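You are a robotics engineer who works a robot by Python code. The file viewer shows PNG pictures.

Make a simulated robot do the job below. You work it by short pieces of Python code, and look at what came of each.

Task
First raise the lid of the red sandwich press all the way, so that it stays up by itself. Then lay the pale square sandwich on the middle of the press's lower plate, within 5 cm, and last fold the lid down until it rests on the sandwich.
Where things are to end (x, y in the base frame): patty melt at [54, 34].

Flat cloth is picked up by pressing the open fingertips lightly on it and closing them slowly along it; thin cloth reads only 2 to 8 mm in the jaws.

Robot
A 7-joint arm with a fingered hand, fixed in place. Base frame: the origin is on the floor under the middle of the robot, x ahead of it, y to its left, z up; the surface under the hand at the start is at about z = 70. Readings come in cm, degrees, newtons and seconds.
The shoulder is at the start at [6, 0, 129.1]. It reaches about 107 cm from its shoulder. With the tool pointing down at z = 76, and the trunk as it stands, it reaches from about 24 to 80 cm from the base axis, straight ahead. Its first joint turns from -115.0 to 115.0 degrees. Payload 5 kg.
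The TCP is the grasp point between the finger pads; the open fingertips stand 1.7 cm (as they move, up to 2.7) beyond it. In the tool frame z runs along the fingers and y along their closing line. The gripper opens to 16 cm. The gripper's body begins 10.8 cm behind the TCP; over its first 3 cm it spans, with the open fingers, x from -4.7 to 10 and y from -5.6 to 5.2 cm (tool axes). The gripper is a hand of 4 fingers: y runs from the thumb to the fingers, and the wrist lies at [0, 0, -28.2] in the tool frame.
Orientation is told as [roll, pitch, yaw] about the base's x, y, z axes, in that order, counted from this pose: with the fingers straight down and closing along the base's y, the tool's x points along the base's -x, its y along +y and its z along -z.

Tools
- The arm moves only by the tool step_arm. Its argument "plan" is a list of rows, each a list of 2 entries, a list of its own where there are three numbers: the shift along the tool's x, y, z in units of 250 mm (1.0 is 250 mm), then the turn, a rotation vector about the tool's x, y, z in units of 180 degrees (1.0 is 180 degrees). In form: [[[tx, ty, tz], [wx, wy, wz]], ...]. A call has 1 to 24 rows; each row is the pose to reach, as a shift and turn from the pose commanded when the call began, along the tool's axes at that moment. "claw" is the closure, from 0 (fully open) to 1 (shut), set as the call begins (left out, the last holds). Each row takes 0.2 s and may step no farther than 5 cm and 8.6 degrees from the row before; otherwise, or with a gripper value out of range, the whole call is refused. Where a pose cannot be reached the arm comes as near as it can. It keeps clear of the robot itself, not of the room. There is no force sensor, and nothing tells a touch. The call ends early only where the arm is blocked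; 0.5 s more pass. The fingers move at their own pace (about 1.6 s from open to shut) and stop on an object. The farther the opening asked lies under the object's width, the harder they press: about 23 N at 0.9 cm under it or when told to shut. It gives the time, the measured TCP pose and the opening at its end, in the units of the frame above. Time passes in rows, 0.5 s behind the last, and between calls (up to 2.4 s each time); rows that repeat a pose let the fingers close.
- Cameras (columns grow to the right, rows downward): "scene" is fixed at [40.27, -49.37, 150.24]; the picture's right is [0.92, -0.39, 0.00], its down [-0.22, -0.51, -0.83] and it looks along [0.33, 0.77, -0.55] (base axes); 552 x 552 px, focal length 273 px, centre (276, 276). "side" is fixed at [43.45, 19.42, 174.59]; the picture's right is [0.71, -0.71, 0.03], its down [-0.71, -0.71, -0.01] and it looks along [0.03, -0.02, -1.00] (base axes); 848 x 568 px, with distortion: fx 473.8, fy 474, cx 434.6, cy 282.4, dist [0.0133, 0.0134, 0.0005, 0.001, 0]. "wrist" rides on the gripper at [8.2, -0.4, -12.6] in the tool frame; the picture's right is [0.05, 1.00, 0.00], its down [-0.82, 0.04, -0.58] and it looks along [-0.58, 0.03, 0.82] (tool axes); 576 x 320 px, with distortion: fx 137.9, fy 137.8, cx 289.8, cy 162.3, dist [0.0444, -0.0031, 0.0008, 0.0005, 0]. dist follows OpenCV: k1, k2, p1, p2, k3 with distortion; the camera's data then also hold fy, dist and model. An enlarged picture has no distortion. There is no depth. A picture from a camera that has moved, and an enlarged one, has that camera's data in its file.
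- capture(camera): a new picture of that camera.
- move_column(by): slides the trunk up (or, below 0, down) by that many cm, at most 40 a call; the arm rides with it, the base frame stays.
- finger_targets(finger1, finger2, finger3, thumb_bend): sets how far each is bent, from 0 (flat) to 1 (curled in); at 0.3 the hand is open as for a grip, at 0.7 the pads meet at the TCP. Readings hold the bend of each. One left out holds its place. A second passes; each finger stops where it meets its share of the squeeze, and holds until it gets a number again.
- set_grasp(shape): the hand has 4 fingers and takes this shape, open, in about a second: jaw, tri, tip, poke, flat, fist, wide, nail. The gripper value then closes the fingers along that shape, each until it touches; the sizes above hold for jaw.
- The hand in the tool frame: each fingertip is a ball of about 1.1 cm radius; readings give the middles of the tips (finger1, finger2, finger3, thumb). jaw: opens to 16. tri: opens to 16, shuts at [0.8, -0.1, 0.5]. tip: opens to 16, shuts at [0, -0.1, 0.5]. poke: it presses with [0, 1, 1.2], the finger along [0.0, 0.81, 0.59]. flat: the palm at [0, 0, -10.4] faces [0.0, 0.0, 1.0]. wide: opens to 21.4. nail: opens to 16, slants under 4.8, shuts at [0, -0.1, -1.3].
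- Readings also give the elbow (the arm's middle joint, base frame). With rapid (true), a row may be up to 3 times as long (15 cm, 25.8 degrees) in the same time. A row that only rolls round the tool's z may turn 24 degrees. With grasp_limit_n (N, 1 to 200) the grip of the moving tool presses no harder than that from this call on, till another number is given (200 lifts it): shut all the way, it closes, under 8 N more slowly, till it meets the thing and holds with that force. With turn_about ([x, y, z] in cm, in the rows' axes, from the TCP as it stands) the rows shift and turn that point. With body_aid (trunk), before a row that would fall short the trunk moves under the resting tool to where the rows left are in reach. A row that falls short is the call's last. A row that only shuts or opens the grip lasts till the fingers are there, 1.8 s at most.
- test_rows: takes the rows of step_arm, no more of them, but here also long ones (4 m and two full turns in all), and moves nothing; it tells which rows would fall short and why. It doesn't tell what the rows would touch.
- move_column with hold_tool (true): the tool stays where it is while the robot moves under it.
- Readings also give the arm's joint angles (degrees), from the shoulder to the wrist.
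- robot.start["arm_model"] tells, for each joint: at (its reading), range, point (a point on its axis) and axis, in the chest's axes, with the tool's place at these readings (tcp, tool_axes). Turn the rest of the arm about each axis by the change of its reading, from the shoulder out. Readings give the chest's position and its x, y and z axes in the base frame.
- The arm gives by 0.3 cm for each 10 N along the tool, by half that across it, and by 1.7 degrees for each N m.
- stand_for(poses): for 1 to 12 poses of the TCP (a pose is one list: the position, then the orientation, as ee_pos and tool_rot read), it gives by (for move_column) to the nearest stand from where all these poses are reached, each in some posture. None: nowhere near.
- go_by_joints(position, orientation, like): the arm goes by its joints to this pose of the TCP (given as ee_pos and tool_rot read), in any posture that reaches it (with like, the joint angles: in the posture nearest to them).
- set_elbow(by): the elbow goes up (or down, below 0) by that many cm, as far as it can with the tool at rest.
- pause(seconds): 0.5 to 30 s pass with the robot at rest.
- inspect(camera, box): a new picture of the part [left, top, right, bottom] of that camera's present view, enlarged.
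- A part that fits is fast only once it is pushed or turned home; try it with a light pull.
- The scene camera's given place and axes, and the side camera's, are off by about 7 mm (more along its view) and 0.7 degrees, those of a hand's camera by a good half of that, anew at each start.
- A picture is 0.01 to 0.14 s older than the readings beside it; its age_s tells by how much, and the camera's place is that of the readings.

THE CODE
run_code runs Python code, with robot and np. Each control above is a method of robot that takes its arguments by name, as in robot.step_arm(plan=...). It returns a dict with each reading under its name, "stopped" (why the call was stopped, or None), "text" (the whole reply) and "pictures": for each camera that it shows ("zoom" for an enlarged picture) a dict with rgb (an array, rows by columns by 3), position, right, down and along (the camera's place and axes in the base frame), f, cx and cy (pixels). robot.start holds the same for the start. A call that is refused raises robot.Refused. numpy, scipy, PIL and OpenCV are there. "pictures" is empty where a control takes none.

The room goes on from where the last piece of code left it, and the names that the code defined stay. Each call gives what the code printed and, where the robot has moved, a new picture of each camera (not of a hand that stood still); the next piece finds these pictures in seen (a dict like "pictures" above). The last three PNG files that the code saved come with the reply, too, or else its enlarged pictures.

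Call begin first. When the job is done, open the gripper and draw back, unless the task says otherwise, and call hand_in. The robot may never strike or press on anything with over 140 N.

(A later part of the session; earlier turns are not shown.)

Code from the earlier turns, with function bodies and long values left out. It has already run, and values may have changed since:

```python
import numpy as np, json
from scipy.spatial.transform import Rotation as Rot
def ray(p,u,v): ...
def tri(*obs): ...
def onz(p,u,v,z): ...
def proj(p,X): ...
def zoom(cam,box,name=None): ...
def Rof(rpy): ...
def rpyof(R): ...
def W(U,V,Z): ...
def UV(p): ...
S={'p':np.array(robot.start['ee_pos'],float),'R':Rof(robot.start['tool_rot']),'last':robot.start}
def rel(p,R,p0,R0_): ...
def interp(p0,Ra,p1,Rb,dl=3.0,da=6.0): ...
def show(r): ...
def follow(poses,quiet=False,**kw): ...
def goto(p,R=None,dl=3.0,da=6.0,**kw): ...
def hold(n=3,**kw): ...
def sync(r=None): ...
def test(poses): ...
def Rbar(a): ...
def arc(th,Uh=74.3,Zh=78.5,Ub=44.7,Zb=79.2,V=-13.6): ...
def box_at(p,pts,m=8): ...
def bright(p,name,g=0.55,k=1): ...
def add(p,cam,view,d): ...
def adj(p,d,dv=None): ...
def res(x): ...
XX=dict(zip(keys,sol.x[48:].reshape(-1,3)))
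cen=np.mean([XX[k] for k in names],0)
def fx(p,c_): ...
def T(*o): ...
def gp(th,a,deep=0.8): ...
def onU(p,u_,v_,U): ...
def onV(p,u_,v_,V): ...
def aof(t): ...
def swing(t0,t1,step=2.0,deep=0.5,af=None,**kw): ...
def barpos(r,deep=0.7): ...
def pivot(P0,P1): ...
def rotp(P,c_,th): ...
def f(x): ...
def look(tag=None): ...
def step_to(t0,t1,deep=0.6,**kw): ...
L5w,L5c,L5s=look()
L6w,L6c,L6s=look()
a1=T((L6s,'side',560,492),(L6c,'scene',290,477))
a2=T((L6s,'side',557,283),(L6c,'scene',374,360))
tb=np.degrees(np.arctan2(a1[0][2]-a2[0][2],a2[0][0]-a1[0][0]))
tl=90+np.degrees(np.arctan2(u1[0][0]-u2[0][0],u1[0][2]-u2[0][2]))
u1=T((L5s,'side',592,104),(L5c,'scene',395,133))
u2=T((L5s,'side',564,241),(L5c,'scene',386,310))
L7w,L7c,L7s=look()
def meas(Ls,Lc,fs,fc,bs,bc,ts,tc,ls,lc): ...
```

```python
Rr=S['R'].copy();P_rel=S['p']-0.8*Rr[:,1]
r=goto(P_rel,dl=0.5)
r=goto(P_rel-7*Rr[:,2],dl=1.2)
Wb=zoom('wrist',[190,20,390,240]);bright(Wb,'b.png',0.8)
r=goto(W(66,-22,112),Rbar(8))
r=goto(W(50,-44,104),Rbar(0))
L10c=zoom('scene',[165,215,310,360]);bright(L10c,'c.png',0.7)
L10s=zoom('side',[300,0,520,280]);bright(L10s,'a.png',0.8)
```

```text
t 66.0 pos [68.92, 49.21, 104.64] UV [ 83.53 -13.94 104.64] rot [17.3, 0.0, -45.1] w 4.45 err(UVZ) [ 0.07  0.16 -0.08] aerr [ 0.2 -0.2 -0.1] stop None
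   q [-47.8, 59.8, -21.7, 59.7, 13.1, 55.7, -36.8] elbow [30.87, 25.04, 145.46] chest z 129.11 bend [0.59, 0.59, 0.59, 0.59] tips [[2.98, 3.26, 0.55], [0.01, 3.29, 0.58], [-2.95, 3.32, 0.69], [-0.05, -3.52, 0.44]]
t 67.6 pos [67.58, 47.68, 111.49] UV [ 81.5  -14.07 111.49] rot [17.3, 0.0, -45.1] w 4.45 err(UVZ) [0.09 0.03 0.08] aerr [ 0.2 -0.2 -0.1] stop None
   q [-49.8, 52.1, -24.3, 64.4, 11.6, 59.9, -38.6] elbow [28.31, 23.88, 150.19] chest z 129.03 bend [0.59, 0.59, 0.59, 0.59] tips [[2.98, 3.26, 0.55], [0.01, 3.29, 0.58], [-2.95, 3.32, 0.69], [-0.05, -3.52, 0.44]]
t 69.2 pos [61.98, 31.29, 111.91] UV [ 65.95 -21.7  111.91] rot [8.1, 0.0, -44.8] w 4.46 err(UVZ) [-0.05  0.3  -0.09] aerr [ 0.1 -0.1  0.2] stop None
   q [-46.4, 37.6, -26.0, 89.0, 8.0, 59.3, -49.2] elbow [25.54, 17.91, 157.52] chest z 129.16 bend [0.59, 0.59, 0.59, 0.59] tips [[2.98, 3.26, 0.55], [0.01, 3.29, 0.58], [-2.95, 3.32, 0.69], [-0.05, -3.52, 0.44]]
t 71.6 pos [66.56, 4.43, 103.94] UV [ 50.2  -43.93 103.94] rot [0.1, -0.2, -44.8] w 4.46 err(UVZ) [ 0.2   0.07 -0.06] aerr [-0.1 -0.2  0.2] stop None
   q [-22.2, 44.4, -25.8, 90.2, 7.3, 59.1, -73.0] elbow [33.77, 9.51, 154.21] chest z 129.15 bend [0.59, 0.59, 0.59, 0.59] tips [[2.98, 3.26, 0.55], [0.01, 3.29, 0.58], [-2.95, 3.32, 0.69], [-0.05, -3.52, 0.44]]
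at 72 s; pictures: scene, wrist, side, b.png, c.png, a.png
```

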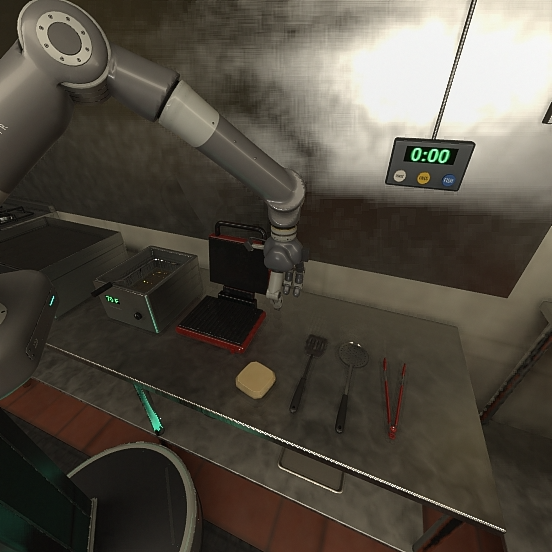

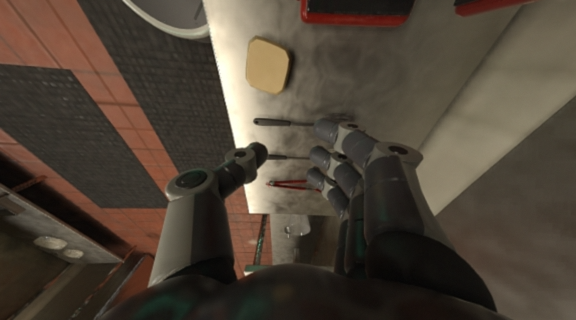

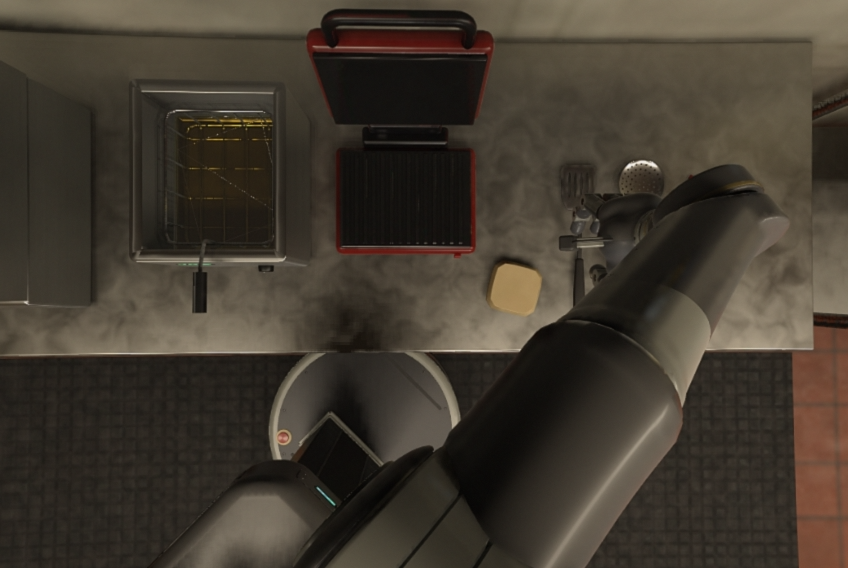

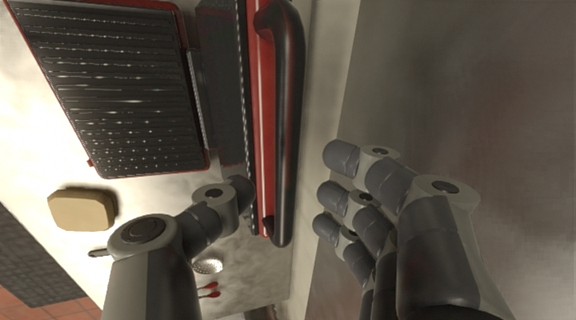

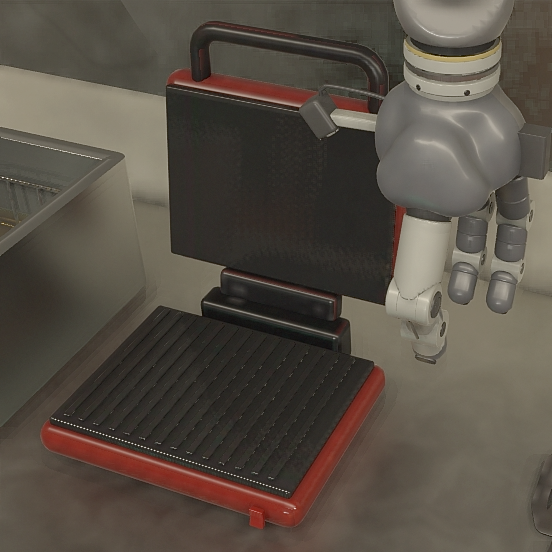

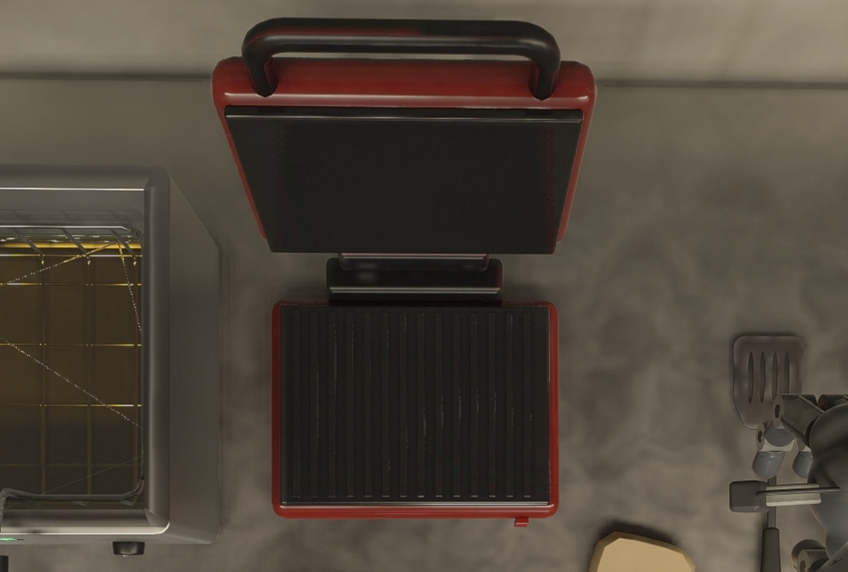

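```python
pl=[T((L10s,'side',548,504),(L10c,'scene',290,495)),T((L10s,'side',548,306),(L10c,'scene',374,362)),T((L10s,'side',281,503),(L10c,'scene',51,418)),T((L10s,'side',281,306),(L10c,'scene',161,306))]
print(pl);PC=np.mean([p_[0] for p_ in pl],0);print('plate centre',PC,W(*PC))
print('bar',T((L10s,'side',402,35),(L10c,'scene',290,43),(Wb,'wrist',287,140)))
e1=XX['BRb']-XX['BLb']+XX['FRf']-XX['FLf'];e2=XX['BLl']-XX['FLl']+XX['BRr']-XX['FRr']
print(np.degrees(np.arctan2(e1[1],e1[0]))+90,np.degrees(np.arctan2(e2[1],e2[0])))
Rs=Rof([0,0,31.2])
r=goto([cen[0],cen[1],92],Rs,claw=0.16,da=7)
r=goto([cen[0],cen[1],81],Rs,dl=2)
r=hold(2)
G1=zoom('wrist',[170,40,430,240]);bright(G1,'b.png',0.8)
G2=zoom('scene',[200,310,310,420]);bright(G2,'c.png',0.8)
```

```text
[(array([ 53.  , -27.78,  75.35]), [0.09, 0.09]), (array([ 73.21, -27.68,  75.7 ]), [0.03, 0.03]), (array([52.92, -0.61, 75.7 ]), [0.03, 0.03]), (array([72.92, -0.58, 75.8 ]), [0.09, 0.09])]
plate centre [ 63.0125 -14.1625  75.6375] [54.57096584 34.54216626 75.6375    ]
bar (array([ 83.79, -13.24, 105.69]), [0.77, 1.02, 1.49])
31.132397733816532 30.985777719893253
t 74.2 pos [57.65, 4.73, 92.12] UV [ 44.11 -37.42  92.12] rot [-0.1, -0.1, 31.1] w 13.33 err(UVZ) [-0.17  0.13  0.12] aerr [-0.  -0.1 -0.1] stop None
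   q [-7.7, 45.5, -3.0, 107.3, -3.4, 31.4, -127.6] elbow [36.01, 3.63, 153.57] chest z 129.16 bend [0.36, 0.36, 0.36, 0.37] tips [[3.08, 7.76, 0.56], [-0.04, 7.75, 0.65], [-2.96, 7.69, 0.56], [0.04, -8.05, 0.39]]
t 75.9 pos [57.86, 4.83, 81.03] UV [ 44.33 -37.5   81.03] rot [-0.1, 0.0, 31.1] w 13.33 err(UVZ) [0.05 0.05 0.03] aerr [-0.1 -0.1 -0.1] stop None
   q [-6.8, 60.0, -1.8, 100.8, -1.0, 22.1, -125.2] elbow [41.03, 4.17, 145.0] chest z 129.18 bend [0.36, 0.36, 0.36, 0.37] tips [[3.08, 7.76, 0.56], [-0.04, 7.75, 0.65], [-2.96, 7.69, 0.56], [0.04, -8.05, 0.39]]
t 76.3 pos [57.85, 4.83, 81.05] UV [ 44.32 -37.49  81.05] rot [-0.1, -0.1, 31.1] w 13.33 err(UVZ) [0.04 0.06 0.05] aerr [-0.  -0.1 -0.1] stop None
   q [-6.8, 59.9, -1.8, 100.9, -0.9, 22.0, -125.2] elbow [41.16, 4.34, 145.17] chest z 129.18 bend [0.36, 0.36, 0.36, 0.37] tips [[3.08, 7.76, 0.56], [-0.04, 7.75, 0.65], [-2.96, 7.69, 0.56], [0.04, -8.05, 0.39]]
at 76 s; pictures: scene, wrist, side, b.png, c.png
```

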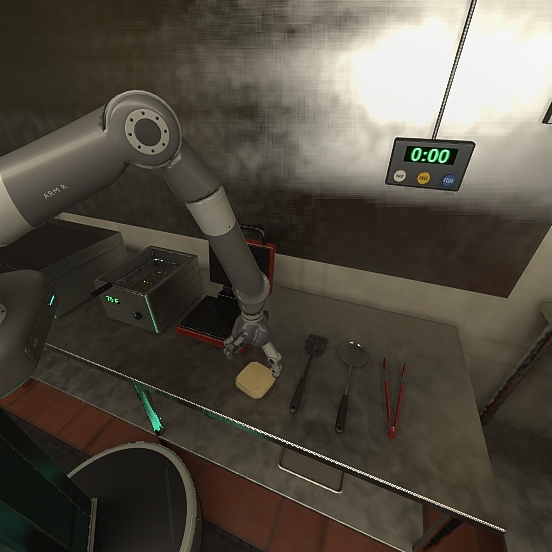

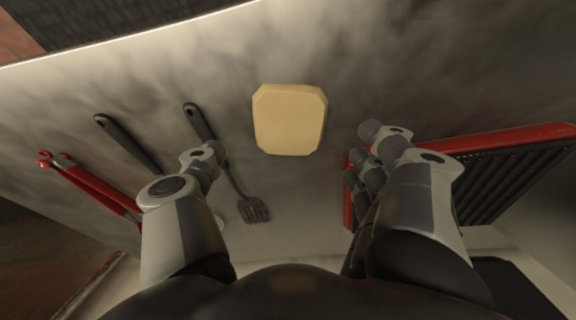

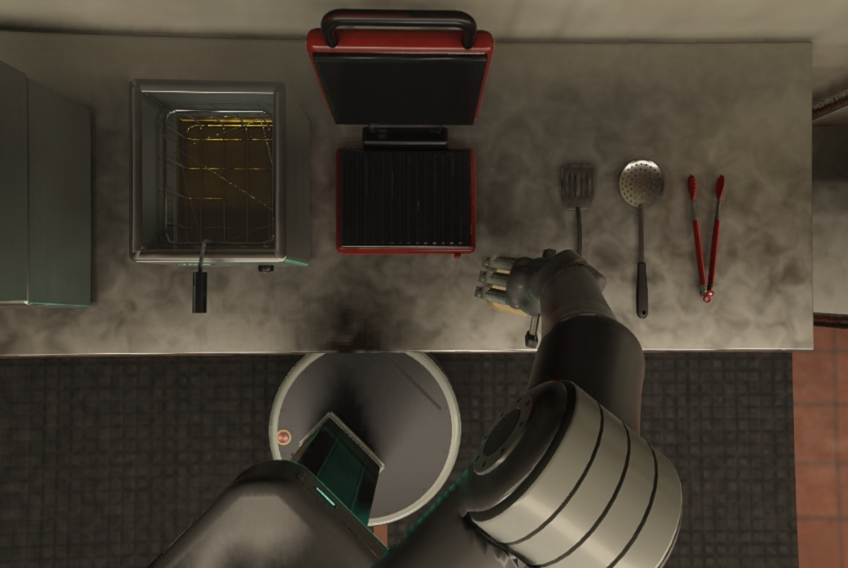

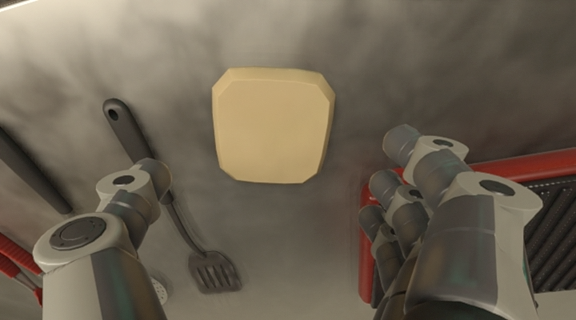

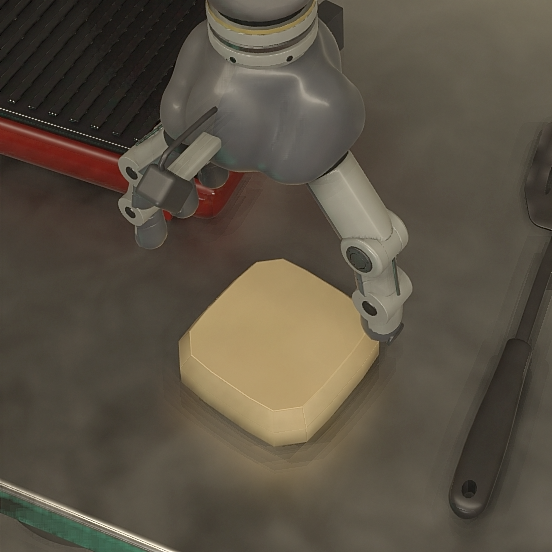

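```python
q=fx(G1,'wrist');pts=[onz(q,*uv_,73.71) for uv_ in [(233,81),(218,102),(220,166),(236,181),(302,183),(318,171),(329,105),(316,83)]]
print(np.mean(pts,0),cen)
r=goto([cen[0],cen[1],75],Rs,dl=1.5)
r=goto([cen[0],cen[1],72.5],Rs,dl=0.7)
r=hold(1)
G1=zoom('wrist',[170,60,430,260]);bright(G1,'b.png',0.8)
G2=zoom('scene',[200,320,310,430]);bright(G2,'c.png',0.8)
```

```text
[57.9725   4.60125 73.71   ] [57.86142465  4.76266284 73.71487096]
t 77.6 pos [57.97, 4.95, 74.84] UV [ 44.49 -37.49  74.84] rot [-0.1, 0.0, 31.1] w 13.33 err(UVZ) [ 0.21  0.06 -0.16] aerr [-0.1 -0.1 -0.1] stop None
   q [-7.1, 68.5, -2.0, 95.5, 1.7, 18.5, -125.6] elbow [43.32, 4.57, 139.74] chest z 129.23 bend [0.36, 0.36, 0.36, 0.37] tips [[3.08, 7.76, 0.56], [-0.04, 7.75, 0.65], [-2.96, 7.69, 0.56], [0.04, -8.05, 0.39]]
t 78.7 pos [57.87, 4.78, 72.34] UV [ 44.3  -37.54  72.34] rot [-0.1, 0.0, 31.2] w 13.33 err(UVZ) [ 0.02  0.01 -0.16] aerr [-0.1 -0.1 -0. ] stop None
   q [-6.7, 71.8, -1.7, 93.1, 1.5, 17.4, -125.0] elbow [43.69, 4.36, 137.47] chest z 129.22 bend [0.36, 0.36, 0.36, 0.37] tips [[3.08, 7.76, 0.56], [-0.04, 7.75, 0.65], [-2.96, 7.69, 0.56], [0.04, -8.05, 0.39]]
t 79.0 pos [57.88, 4.76, 72.38] UV [ 44.29 -37.56  72.38] rot [-0.1, -0.1, 31.2] w 13.33 err(UVZ) [ 0.01 -0.02 -0.12] aerr [-0.  -0.1 -0. ] stop None
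   q [-6.7, 71.7, -1.7, 93.2, 1.5, 17.4, -125.0] elbow [43.55, 4.42, 137.56] chest z 129.22 bend [0.36, 0.36, 0.36, 0.37] tips [[3.08, 7.76, 0.56], [-0.04, 7.75, 0.65], [-2.96, 7.69, 0.56], [0.04, -8.05, 0.39]]
at 79 s; pictures: scene, wrist, side, b.png, c.png
```

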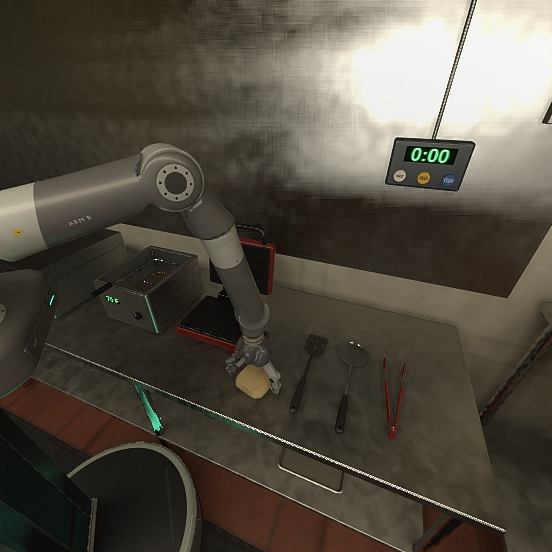

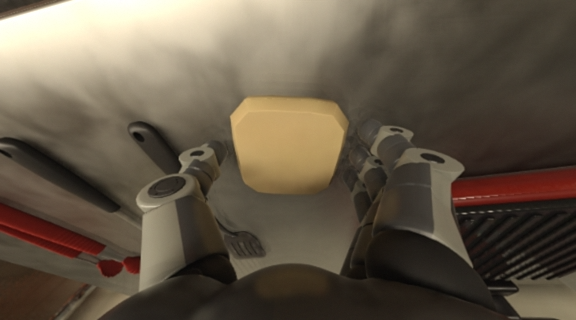

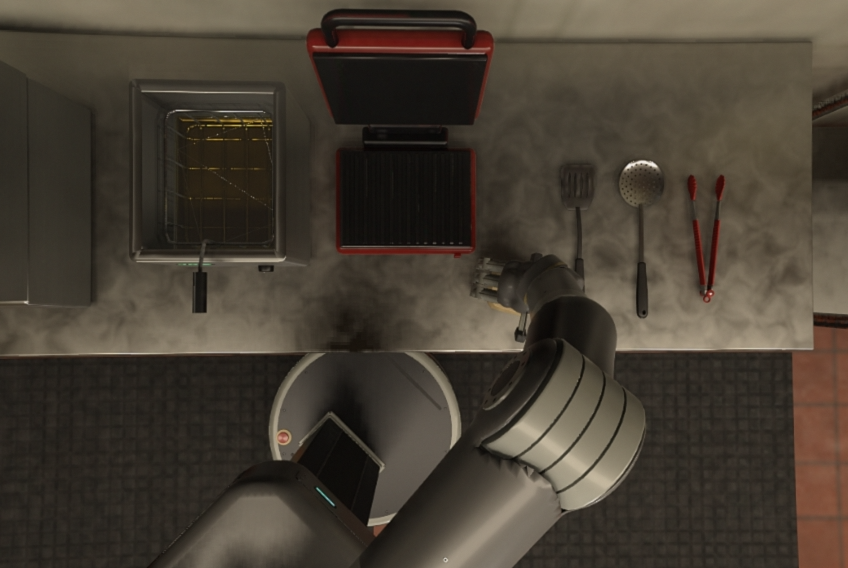

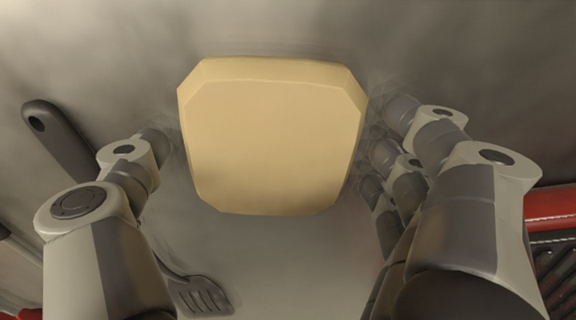

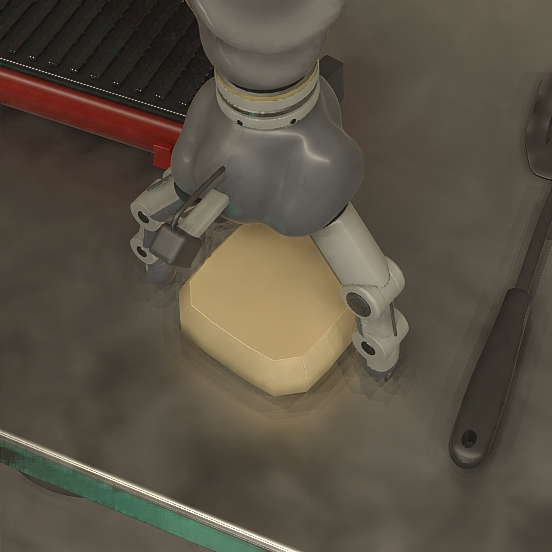

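```python
r=hold(8,claw=0.45,grasp_limit_n=7)
Pg=np.array(r['ee_pos'])
r=goto([cen[0],cen[1],75.5],Rs,dl=0.6)
r=hold(2)
G1=zoom('wrist',[170,60,430,260]);bright(G1,'b.png',0.8)
G2=zoom('scene',[200,320,310,430]);bright(G2,'c.png',0.8)
```

```text
t 81.7 pos [57.87, 4.78, 72.39] UV [ 44.3  -37.54  72.39] rot [-0.2, -0.1, 31.1] w 8.65 err(UVZ) [ 0.02  0.01 -0.11] aerr [-0.1 -0.2 -0.1] stop None
   q [-6.7, 71.7, -1.7, 93.2, 1.5, 17.4, -125.0] elbow [43.55, 4.42, 137.56] chest z 129.22 bend [0.5, 0.5, 0.5, 0.47] tips [[3.07, 4.94, 0.58], [0.03, 5.11, 0.6], [-3.0, 5.08, 0.6], [0.03, -6.1, 0.39]]
t 83.2 pos [57.83, 4.95, 75.31] UV [ 44.39 -37.39  75.31] rot [-0.1, -0.1, 31.1] w 8.67 err(UVZ) [ 0.11  0.15 -0.19] aerr [-0.  -0.1 -0.1] stop None
   q [-6.8, 67.6, -1.7, 96.3, 0.7, 18.5, -124.8] elbow [42.84, 4.08, 140.08] chest z 129.22 bend [0.5, 0.5, 0.5, 0.47] tips [[3.07, 4.94, 0.58], [0.03, 5.11, 0.6], [-3.0, 5.08, 0.6], [0.0, -6.19, 0.39]]
t 83.6 pos [57.84, 4.95, 75.3] UV [ 44.4 -37.4  75.3] rot [-0.1, -0.1, 31.2] w 8.66 err(UVZ) [ 0.12  0.15 -0.2 ] aerr [-0.  -0.1 -0. ] stop None
   q [-6.8, 67.6, -1.7, 96.3, 0.7, 18.6, -124.9] elbow [42.84, 4.08, 140.08] chest z 129.22 bend [0.5, 0.5, 0.5, 0.47] tips [[3.07, 4.94, 0.58], [0.03, 5.11, 0.6], [-3.0, 5.08, 0.6], [0.0, -6.19, 0.39]]
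at 84 s; pictures: scene, wrist, side, b.png, c.png
```

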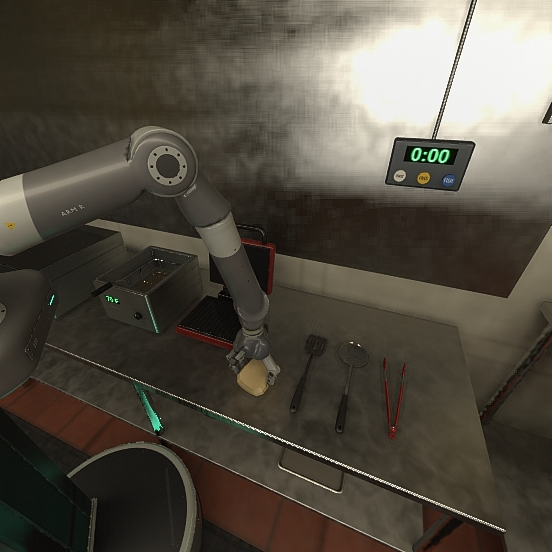

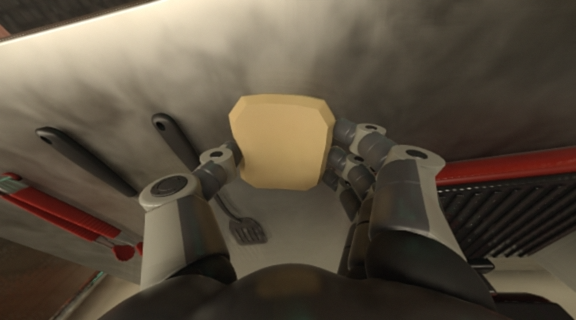

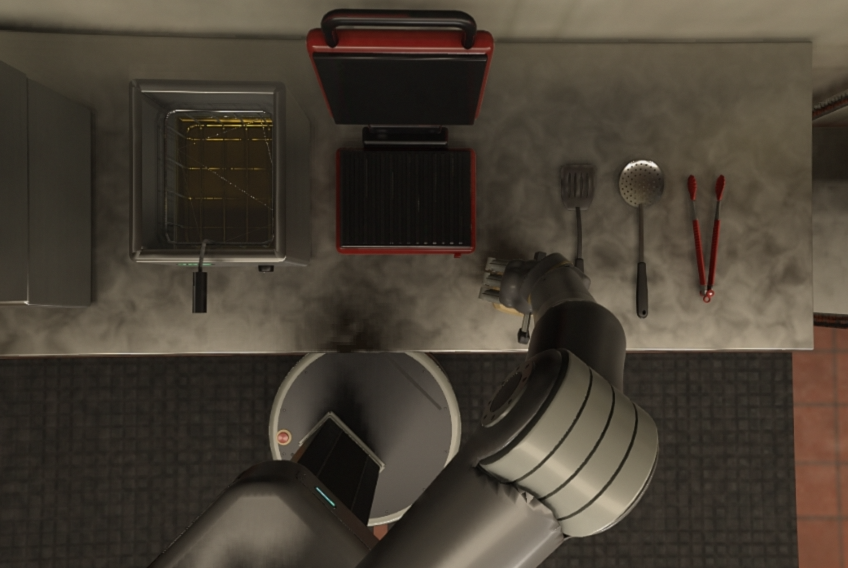

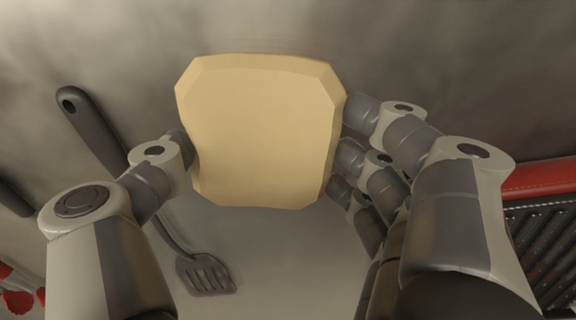

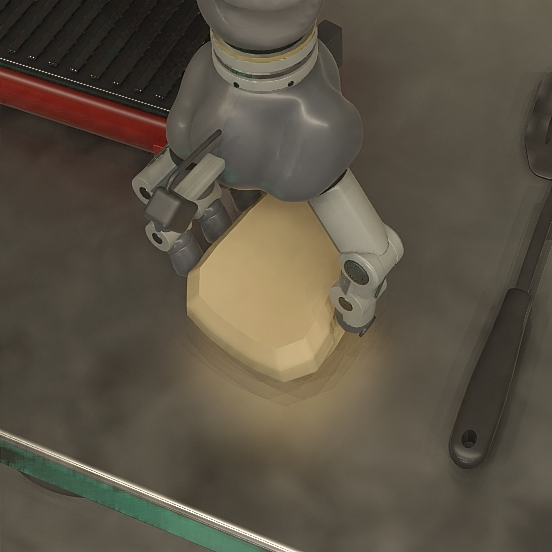

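```python
r=goto([cen[0],cen[1],82.5],Rs,dl=1.0)
r=hold(2)
G3=zoom('wrist',[170,60,430,260]);bright(G3,'b.png',0.8)
G4=zoom('scene',[200,310,310,420]);bright(G4,'c.png',0.8)
```

```text
t 85.5 pos [57.77, 4.7, 82.38] UV [ 44.17 -37.53  82.38] rot [-0.1, -0.1, 31.2] w 8.78 err(UVZ) [-0.11  0.02 -0.12] aerr [-0.  -0.1 -0. ] stop None
   q [-7.5, 58.1, -2.7, 102.3, 0.8, 22.7, -126.9] elbow [40.7, 4.64, 146.19] chest z 129.2 bend [0.48, 0.48, 0.48, 0.48] tips [[3.04, 5.41, 0.59], [0.02, 5.48, 0.61], [-3.02, 5.36, 0.64], [0.02, -5.66, 0.39]]
t 85.9 pos [57.76, 4.69, 82.37] UV [ 44.16 -37.53  82.37] rot [-0.1, -0.1, 31.1] w 8.78 err(UVZ) [-0.12  0.02 -0.13] aerr [-0.  -0.1 -0.1] stop None
   q [-7.5, 58.1, -2.7, 102.2, 0.8, 22.7, -126.9] elbow [40.98, 4.23, 146.03] chest z 129.2 bend [0.48, 0.48, 0.48, 0.48] tips [[3.04, 5.41, 0.59], [0.02, 5.48, 0.61], [-3.02, 5.36, 0.64], [0.02, -5.66, 0.39]]
at 86 s; pictures: scene, wrist, side, b.png, c.png
```

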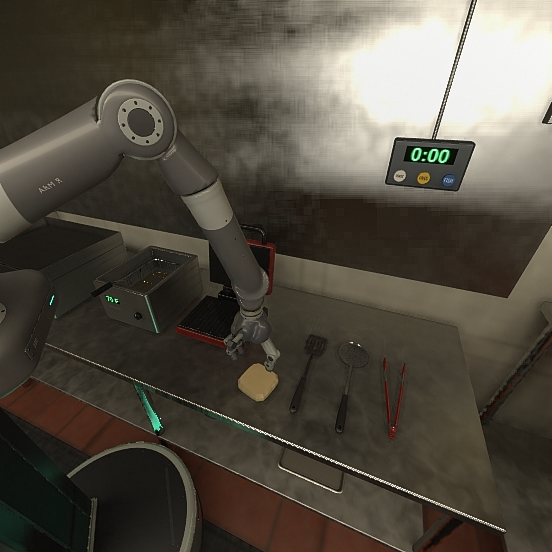

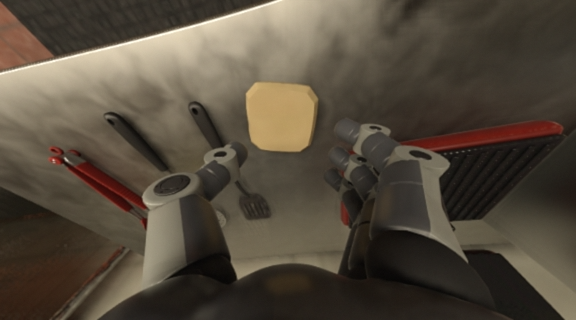

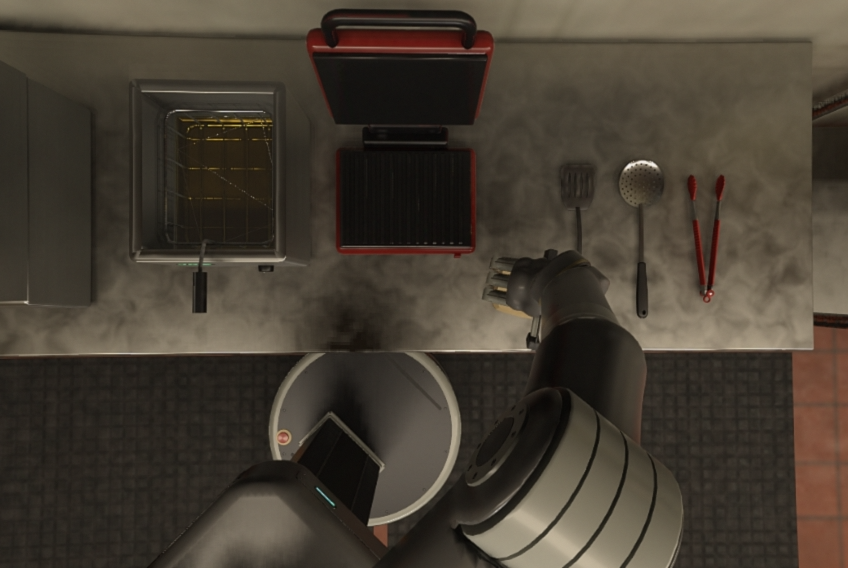

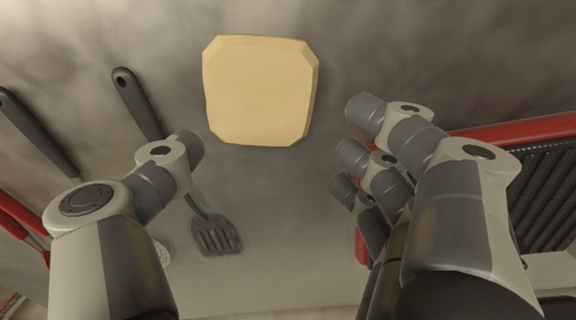

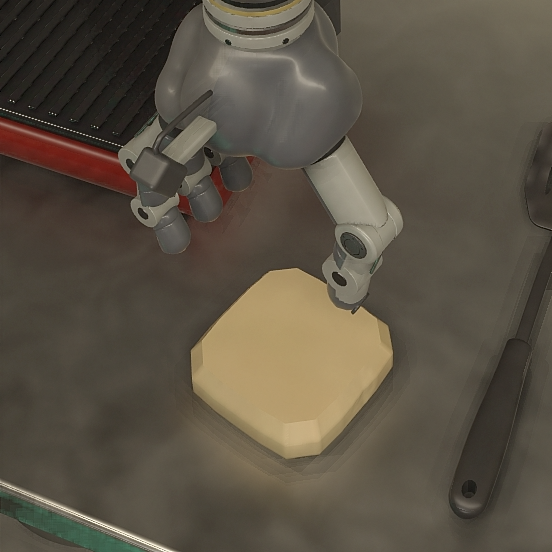

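```python
r=hold(5,claw=0.16)
robot.pause(seconds=2)
G5=zoom('wrist',[230,70,335,165]);bright(G5,'b.png',1.0,1.5)
G6=zoom('scene',[225,350,290,412]);bright(G6,'c.png',0.9)
```

```text
t 87.9 pos [57.76, 4.7, 82.37] UV [ 44.17 -37.52  82.37] rot [-0.1, -0.1, 31.1] w 13.45 err(UVZ) [-0.12  0.03 -0.13] aerr [-0.  -0.1 -0.1] stop None
   q [-7.5, 58.1, -2.7, 102.2, 0.8, 22.7, -126.9] elbow [40.98, 4.23, 146.03] chest z 129.2 bend [0.36, 0.37, 0.36, 0.37] tips [[3.0, 7.8, 0.75], [-0.06, 7.73, 0.7], [-2.99, 7.82, 0.69], [0.0, -8.01, 0.42]]
at 90 s; pictures: scene, wrist, side, b.png, c.png
```

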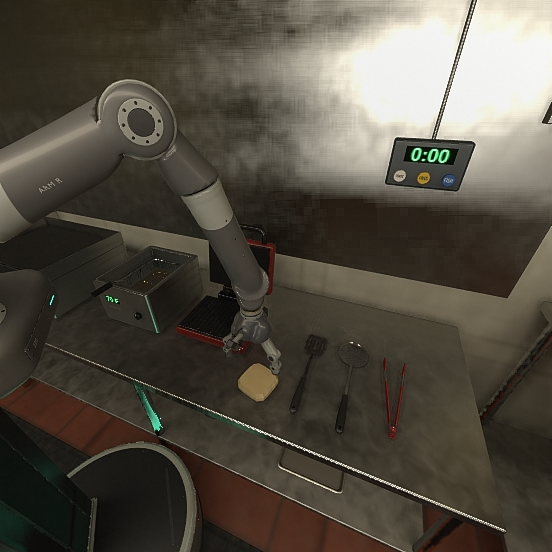

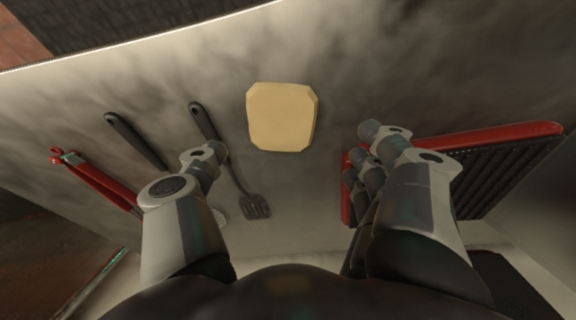

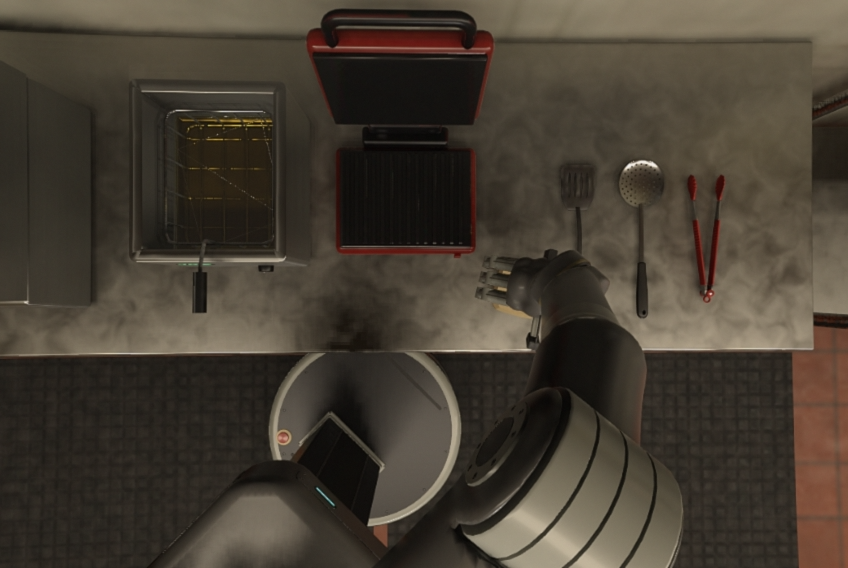

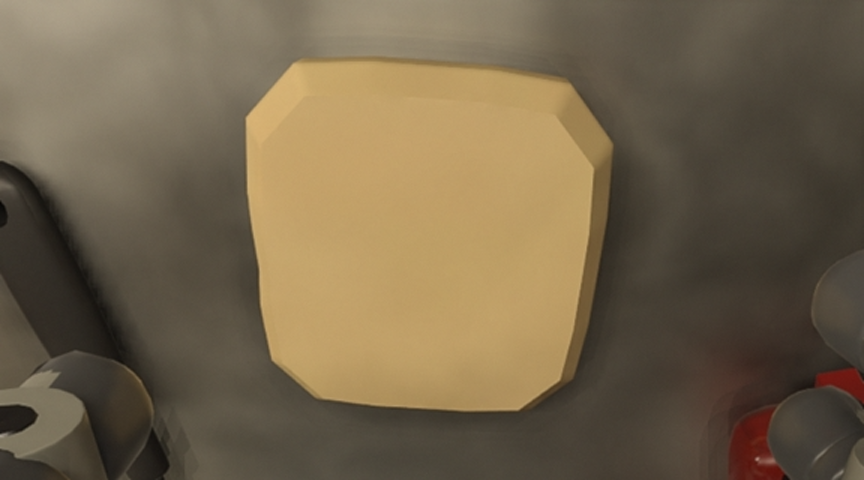

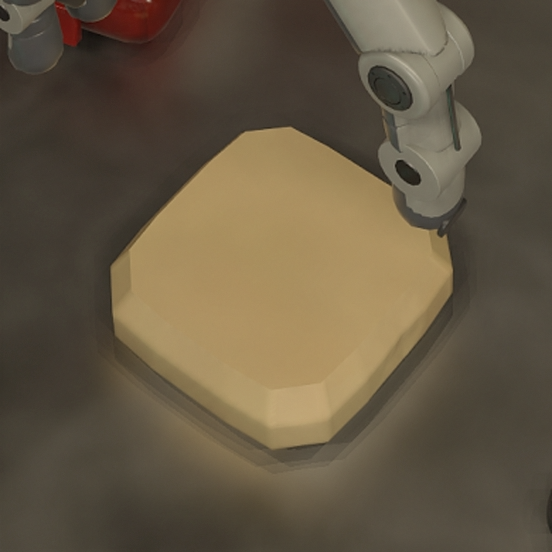

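```python
q=fx(G5,'wrist');pts=np.array([onz(q,u_/1.5,v_/1.5,73.7) for u_,v_ in [(303,97),(262,146),(272,358),(320,398),(523,408),(562,378),(594,168),(556,114)]])
c2=pts.mean(0);print(c2,UV(c2))
e2=pts[2]-pts[1]+pts[5]-pts[6];e1=pts[7]-pts[0]+pts[4]-pts[3]
y1=np.degrees(np.arctan2(e2[1],e2[0]));y2=np.degrees(np.arctan2(e1[1],e1[0]))-90;print(y1,y2)
yaw2=(y1+y2)/2-90
Rs2=Rof([0,0,yaw2])@Rot.from_euler('x',-0.8,degrees=True).as_matrix()
r=goto([c2[0],c2[1],86],Rs,dl=2,quiet=True)
r=goto([c2[0],c2[1],86],Rs2,da=8)
r=goto([c2[0],c2[1],76],Rs2,dl=2)
r=hold(1)
G7=zoom('wrist',[170,60,430,260]);bright(G7,'b.png',0.8)
G8=zoom('scene',[200,320,310,430]);bright(G8,'c.png',0.8)
```

```text
[58.39625  3.43375 73.7    ] [ 43.72 -38.86  73.7 ]
28.784558555495597 30.576009544839096
t 93.5 pos [58.46, 3.36, 86.0] UV [ 43.71 -38.96  86.  ] rot [0.8, -0.1, -60.7] w 13.45 err(UVZ) [-0.01 -0.1   0.  ] aerr [-0.1 -0.  -0.4] stop None
   q [-21.0, 56.2, -21.3, 104.0, 33.8, 31.3, -66.7] elbow [38.29, 10.93, 147.43] chest z 129.19 bend [0.36, 0.37, 0.36, 0.37] tips [[3.0, 7.8, 0.75], [-0.06, 7.73, 0.7], [-2.99, 7.82, 0.69], [0.0, -8.01, 0.42]]
t 95.0 pos [58.42, 3.24, 75.75] UV [ 43.6  -39.02  75.75] rot [0.8, -0.2, -60.5] w 13.45 err(UVZ) [-0.12 -0.15 -0.25] aerr [-0.2 -0.1 -0.2] stop None
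   q [-16.4, 68.9, -15.6, 96.1, 39.2, 24.0, -68.0] elbow [41.94, 9.63, 139.67] chest z 129.27 bend [0.36, 0.37, 0.36, 0.37] tips [[3.0, 7.8, 0.75], [-0.06, 7.73, 0.7], [-2.99, 7.82, 0.69], [0.0, -8.01, 0.42]]
t 95.2 pos [58.42, 3.25, 75.74] UV [ 43.61 -39.01  75.74] rot [0.9, -0.2, -60.5] w 13.45 err(UVZ) [-0.11 -0.15 -0.26] aerr [-0.1 -0.2 -0.2] stop None
   q [-16.4, 68.8, -15.5, 96.2, 39.2, 23.8, -68.1] elbow [42.56, 9.83, 139.88] chest z 129.27 bend [0.36, 0.37, 0.36, 0.37] tips [[3.0, 7.8, 0.75], [-0.06, 7.73, 0.7], [-2.99, 7.82, 0.69], [0.0, -8.01, 0.42]]
at 95 s; pictures: scene, wrist, side, b.png, c.png
```

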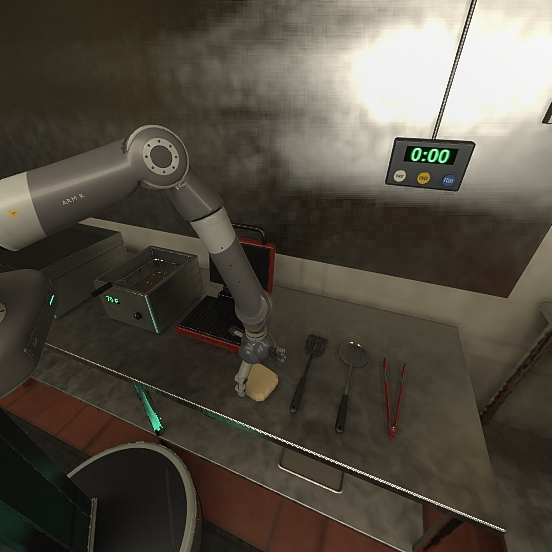

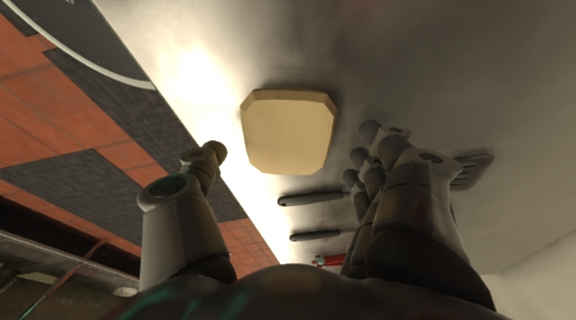

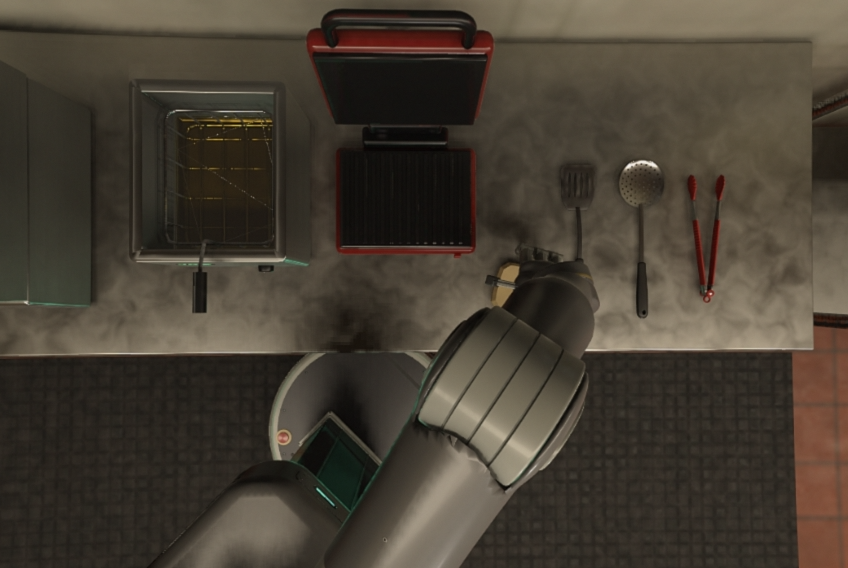

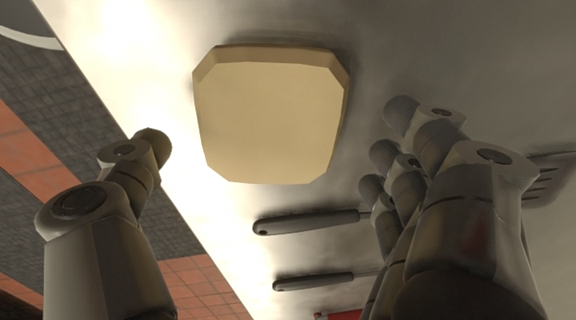

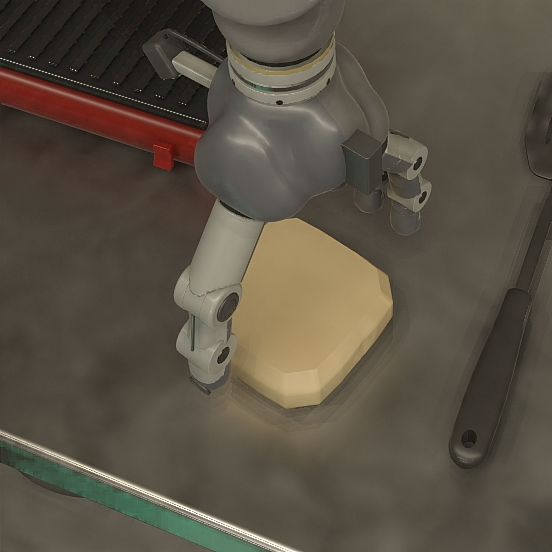

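```python
q=fx(G7,'wrist');pts=np.array([onz(q,u_,v_,73.7) for u_,v_ in [(217,62),(197,85),(208,165),(228,181),(308,184),(326,171),(344,90),(329,68)]]);print(pts.mean(0),c2)
c3=(pts.mean(0)+c2)/2
r=goto([c3[0]+.05,c3[1]+.1,72.6],Rs2,dl=1)
for z in [72.2,72.0,71.8,71.6]:
    r=follow([(np.array([c3[0]+.05,c3[1]+.1,z]),Rs2)]*2,quiet=True)
    print(z,r['ee_pos'],r['tool_rot'],r['width'],r['fingertips'],r['stopped'])
    if r['ee_pos'][2]-z>0.05: break
G7=zoom('wrist',[170,60,430,260]);bright(G7,'b.png',0.8)
G8=zoom('scene',[215,345,300,420]);bright(G8,'c.png',0.8)
```

```text
[58.24375  3.59625 73.7    ] [58.39625  3.43375 73.7    ]
t 96.5 pos [58.42, 3.58, 72.44] UV [ 43.84 -38.78  72.44] rot [0.9, -0.3, -60.4] w 13.45 err(UVZ) [ 0.01 -0.06 -0.16] aerr [-0.2 -0.2 -0.1] stop None
   q [-15.3, 73.2, -13.9, 93.1, 40.1, 21.7, -67.6] elbow [42.9, 9.23, 136.67] chest z 129.27 bend [0.36, 0.37, 0.36, 0.37] tips [[3.0, 7.8, 0.75], [-0.06, 7.73, 0.7], [-2.99, 7.82, 0.69], [0.0, -8.01, 0.42]]
72.2 [58.36, 3.57, 72.28] [0.9, -0.2, -60.4] 13.45 [[3.0, 7.8, 0.75], [-0.06, 7.73, 0.7], [-2.99, 7.82, 0.69], [0.0, -8.01, 0.42]] None
at 97 s; pictures: scene, wrist, side, b.png, c.png
```

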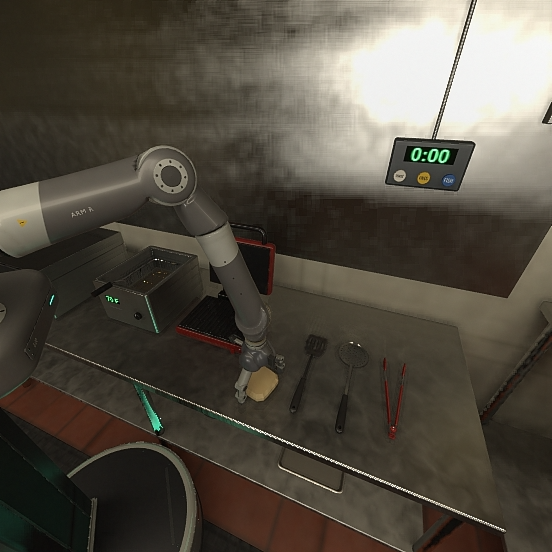

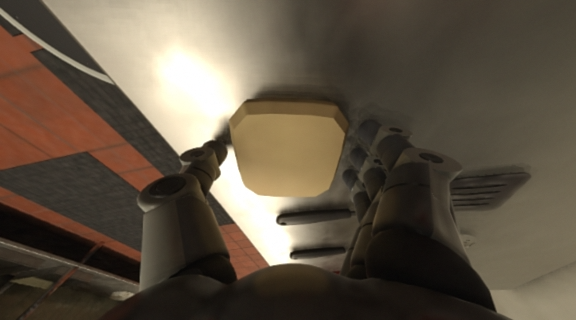

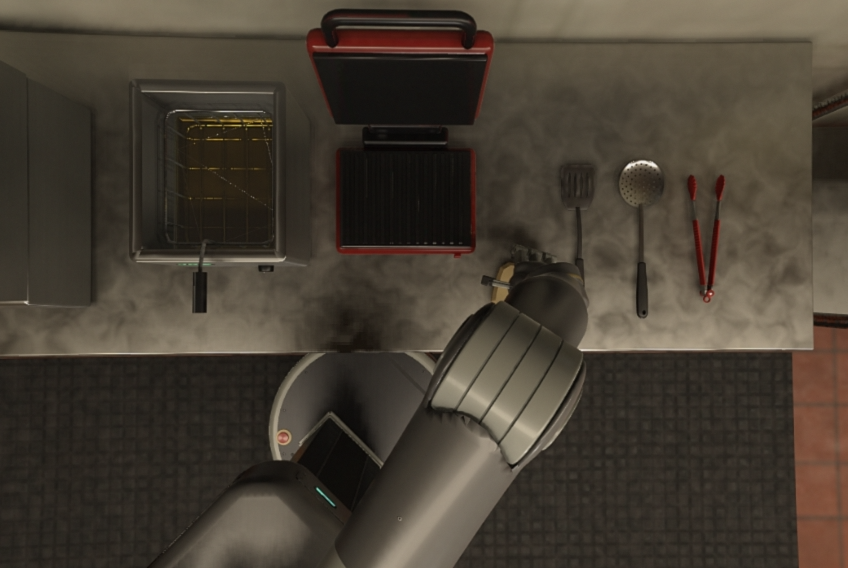

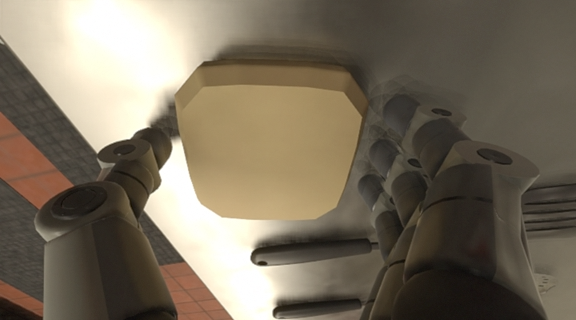

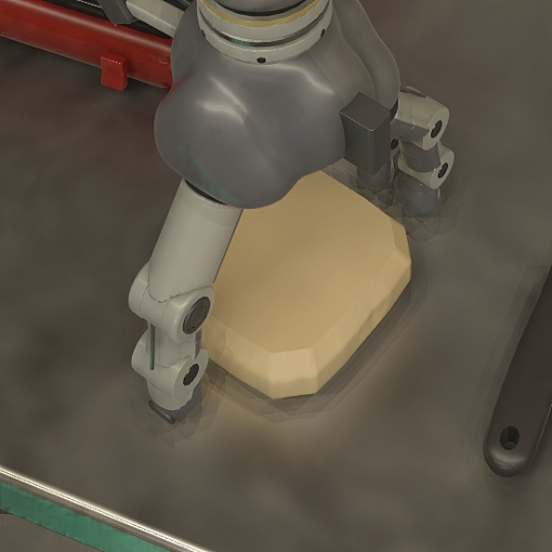

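```python
for z in [72.0,71.8,71.6,71.4]:
    r=follow([(np.array([c3[0]+.05,c3[1]+.1,z]),Rs2)]*2,quiet=True)
    print(z,r['ee_pos'],r['tool_rot'],r['width'],r['fingertips'],r['stopped'])
    if r['ee_pos'][2]-z>0.2 or r['fingertips'][1][2]<0.5: break
G8=zoom('scene',[215,345,300,420]);bright(G8,'c.png',0.8)
```

```text
72.0 [58.45, 3.58, 72.02] [0.9, -0.2, -60.4] 13.45 [[3.0, 7.8, 0.75], [-0.06, 7.73, 0.7], [-2.99, 7.82, 0.69], [0.0, -8.01, 0.42]] None
71.8 [58.5, 3.61, 71.77] [0.9, -0.2, -60.4] 13.45 [[3.0, 7.8, 0.75], [-0.06, 7.73, 0.7], [-2.99, 7.82, 0.69], [0.0, -8.01, 0.42]] None
71.6 [58.4, 3.63, 71.53] [0.4, -0.2, -60.3] 13.46 [[3.0, 7.8, 0.75], [-0.06, 7.73, 0.7], [-2.99, 7.82, 0.69], [0.0, -8.01, 0.42]] None
71.4 [58.42, 3.65, 71.5] [0.4, -0.2, -60.3] 13.45 [[3.0, 7.8, 0.75], [0.05, 7.79, 0.7], [-2.99, 7.82, 0.69], [0.0, -8.01, 0.42]] None
at 99 s; pictures: scene, wrist, side, c.png
```

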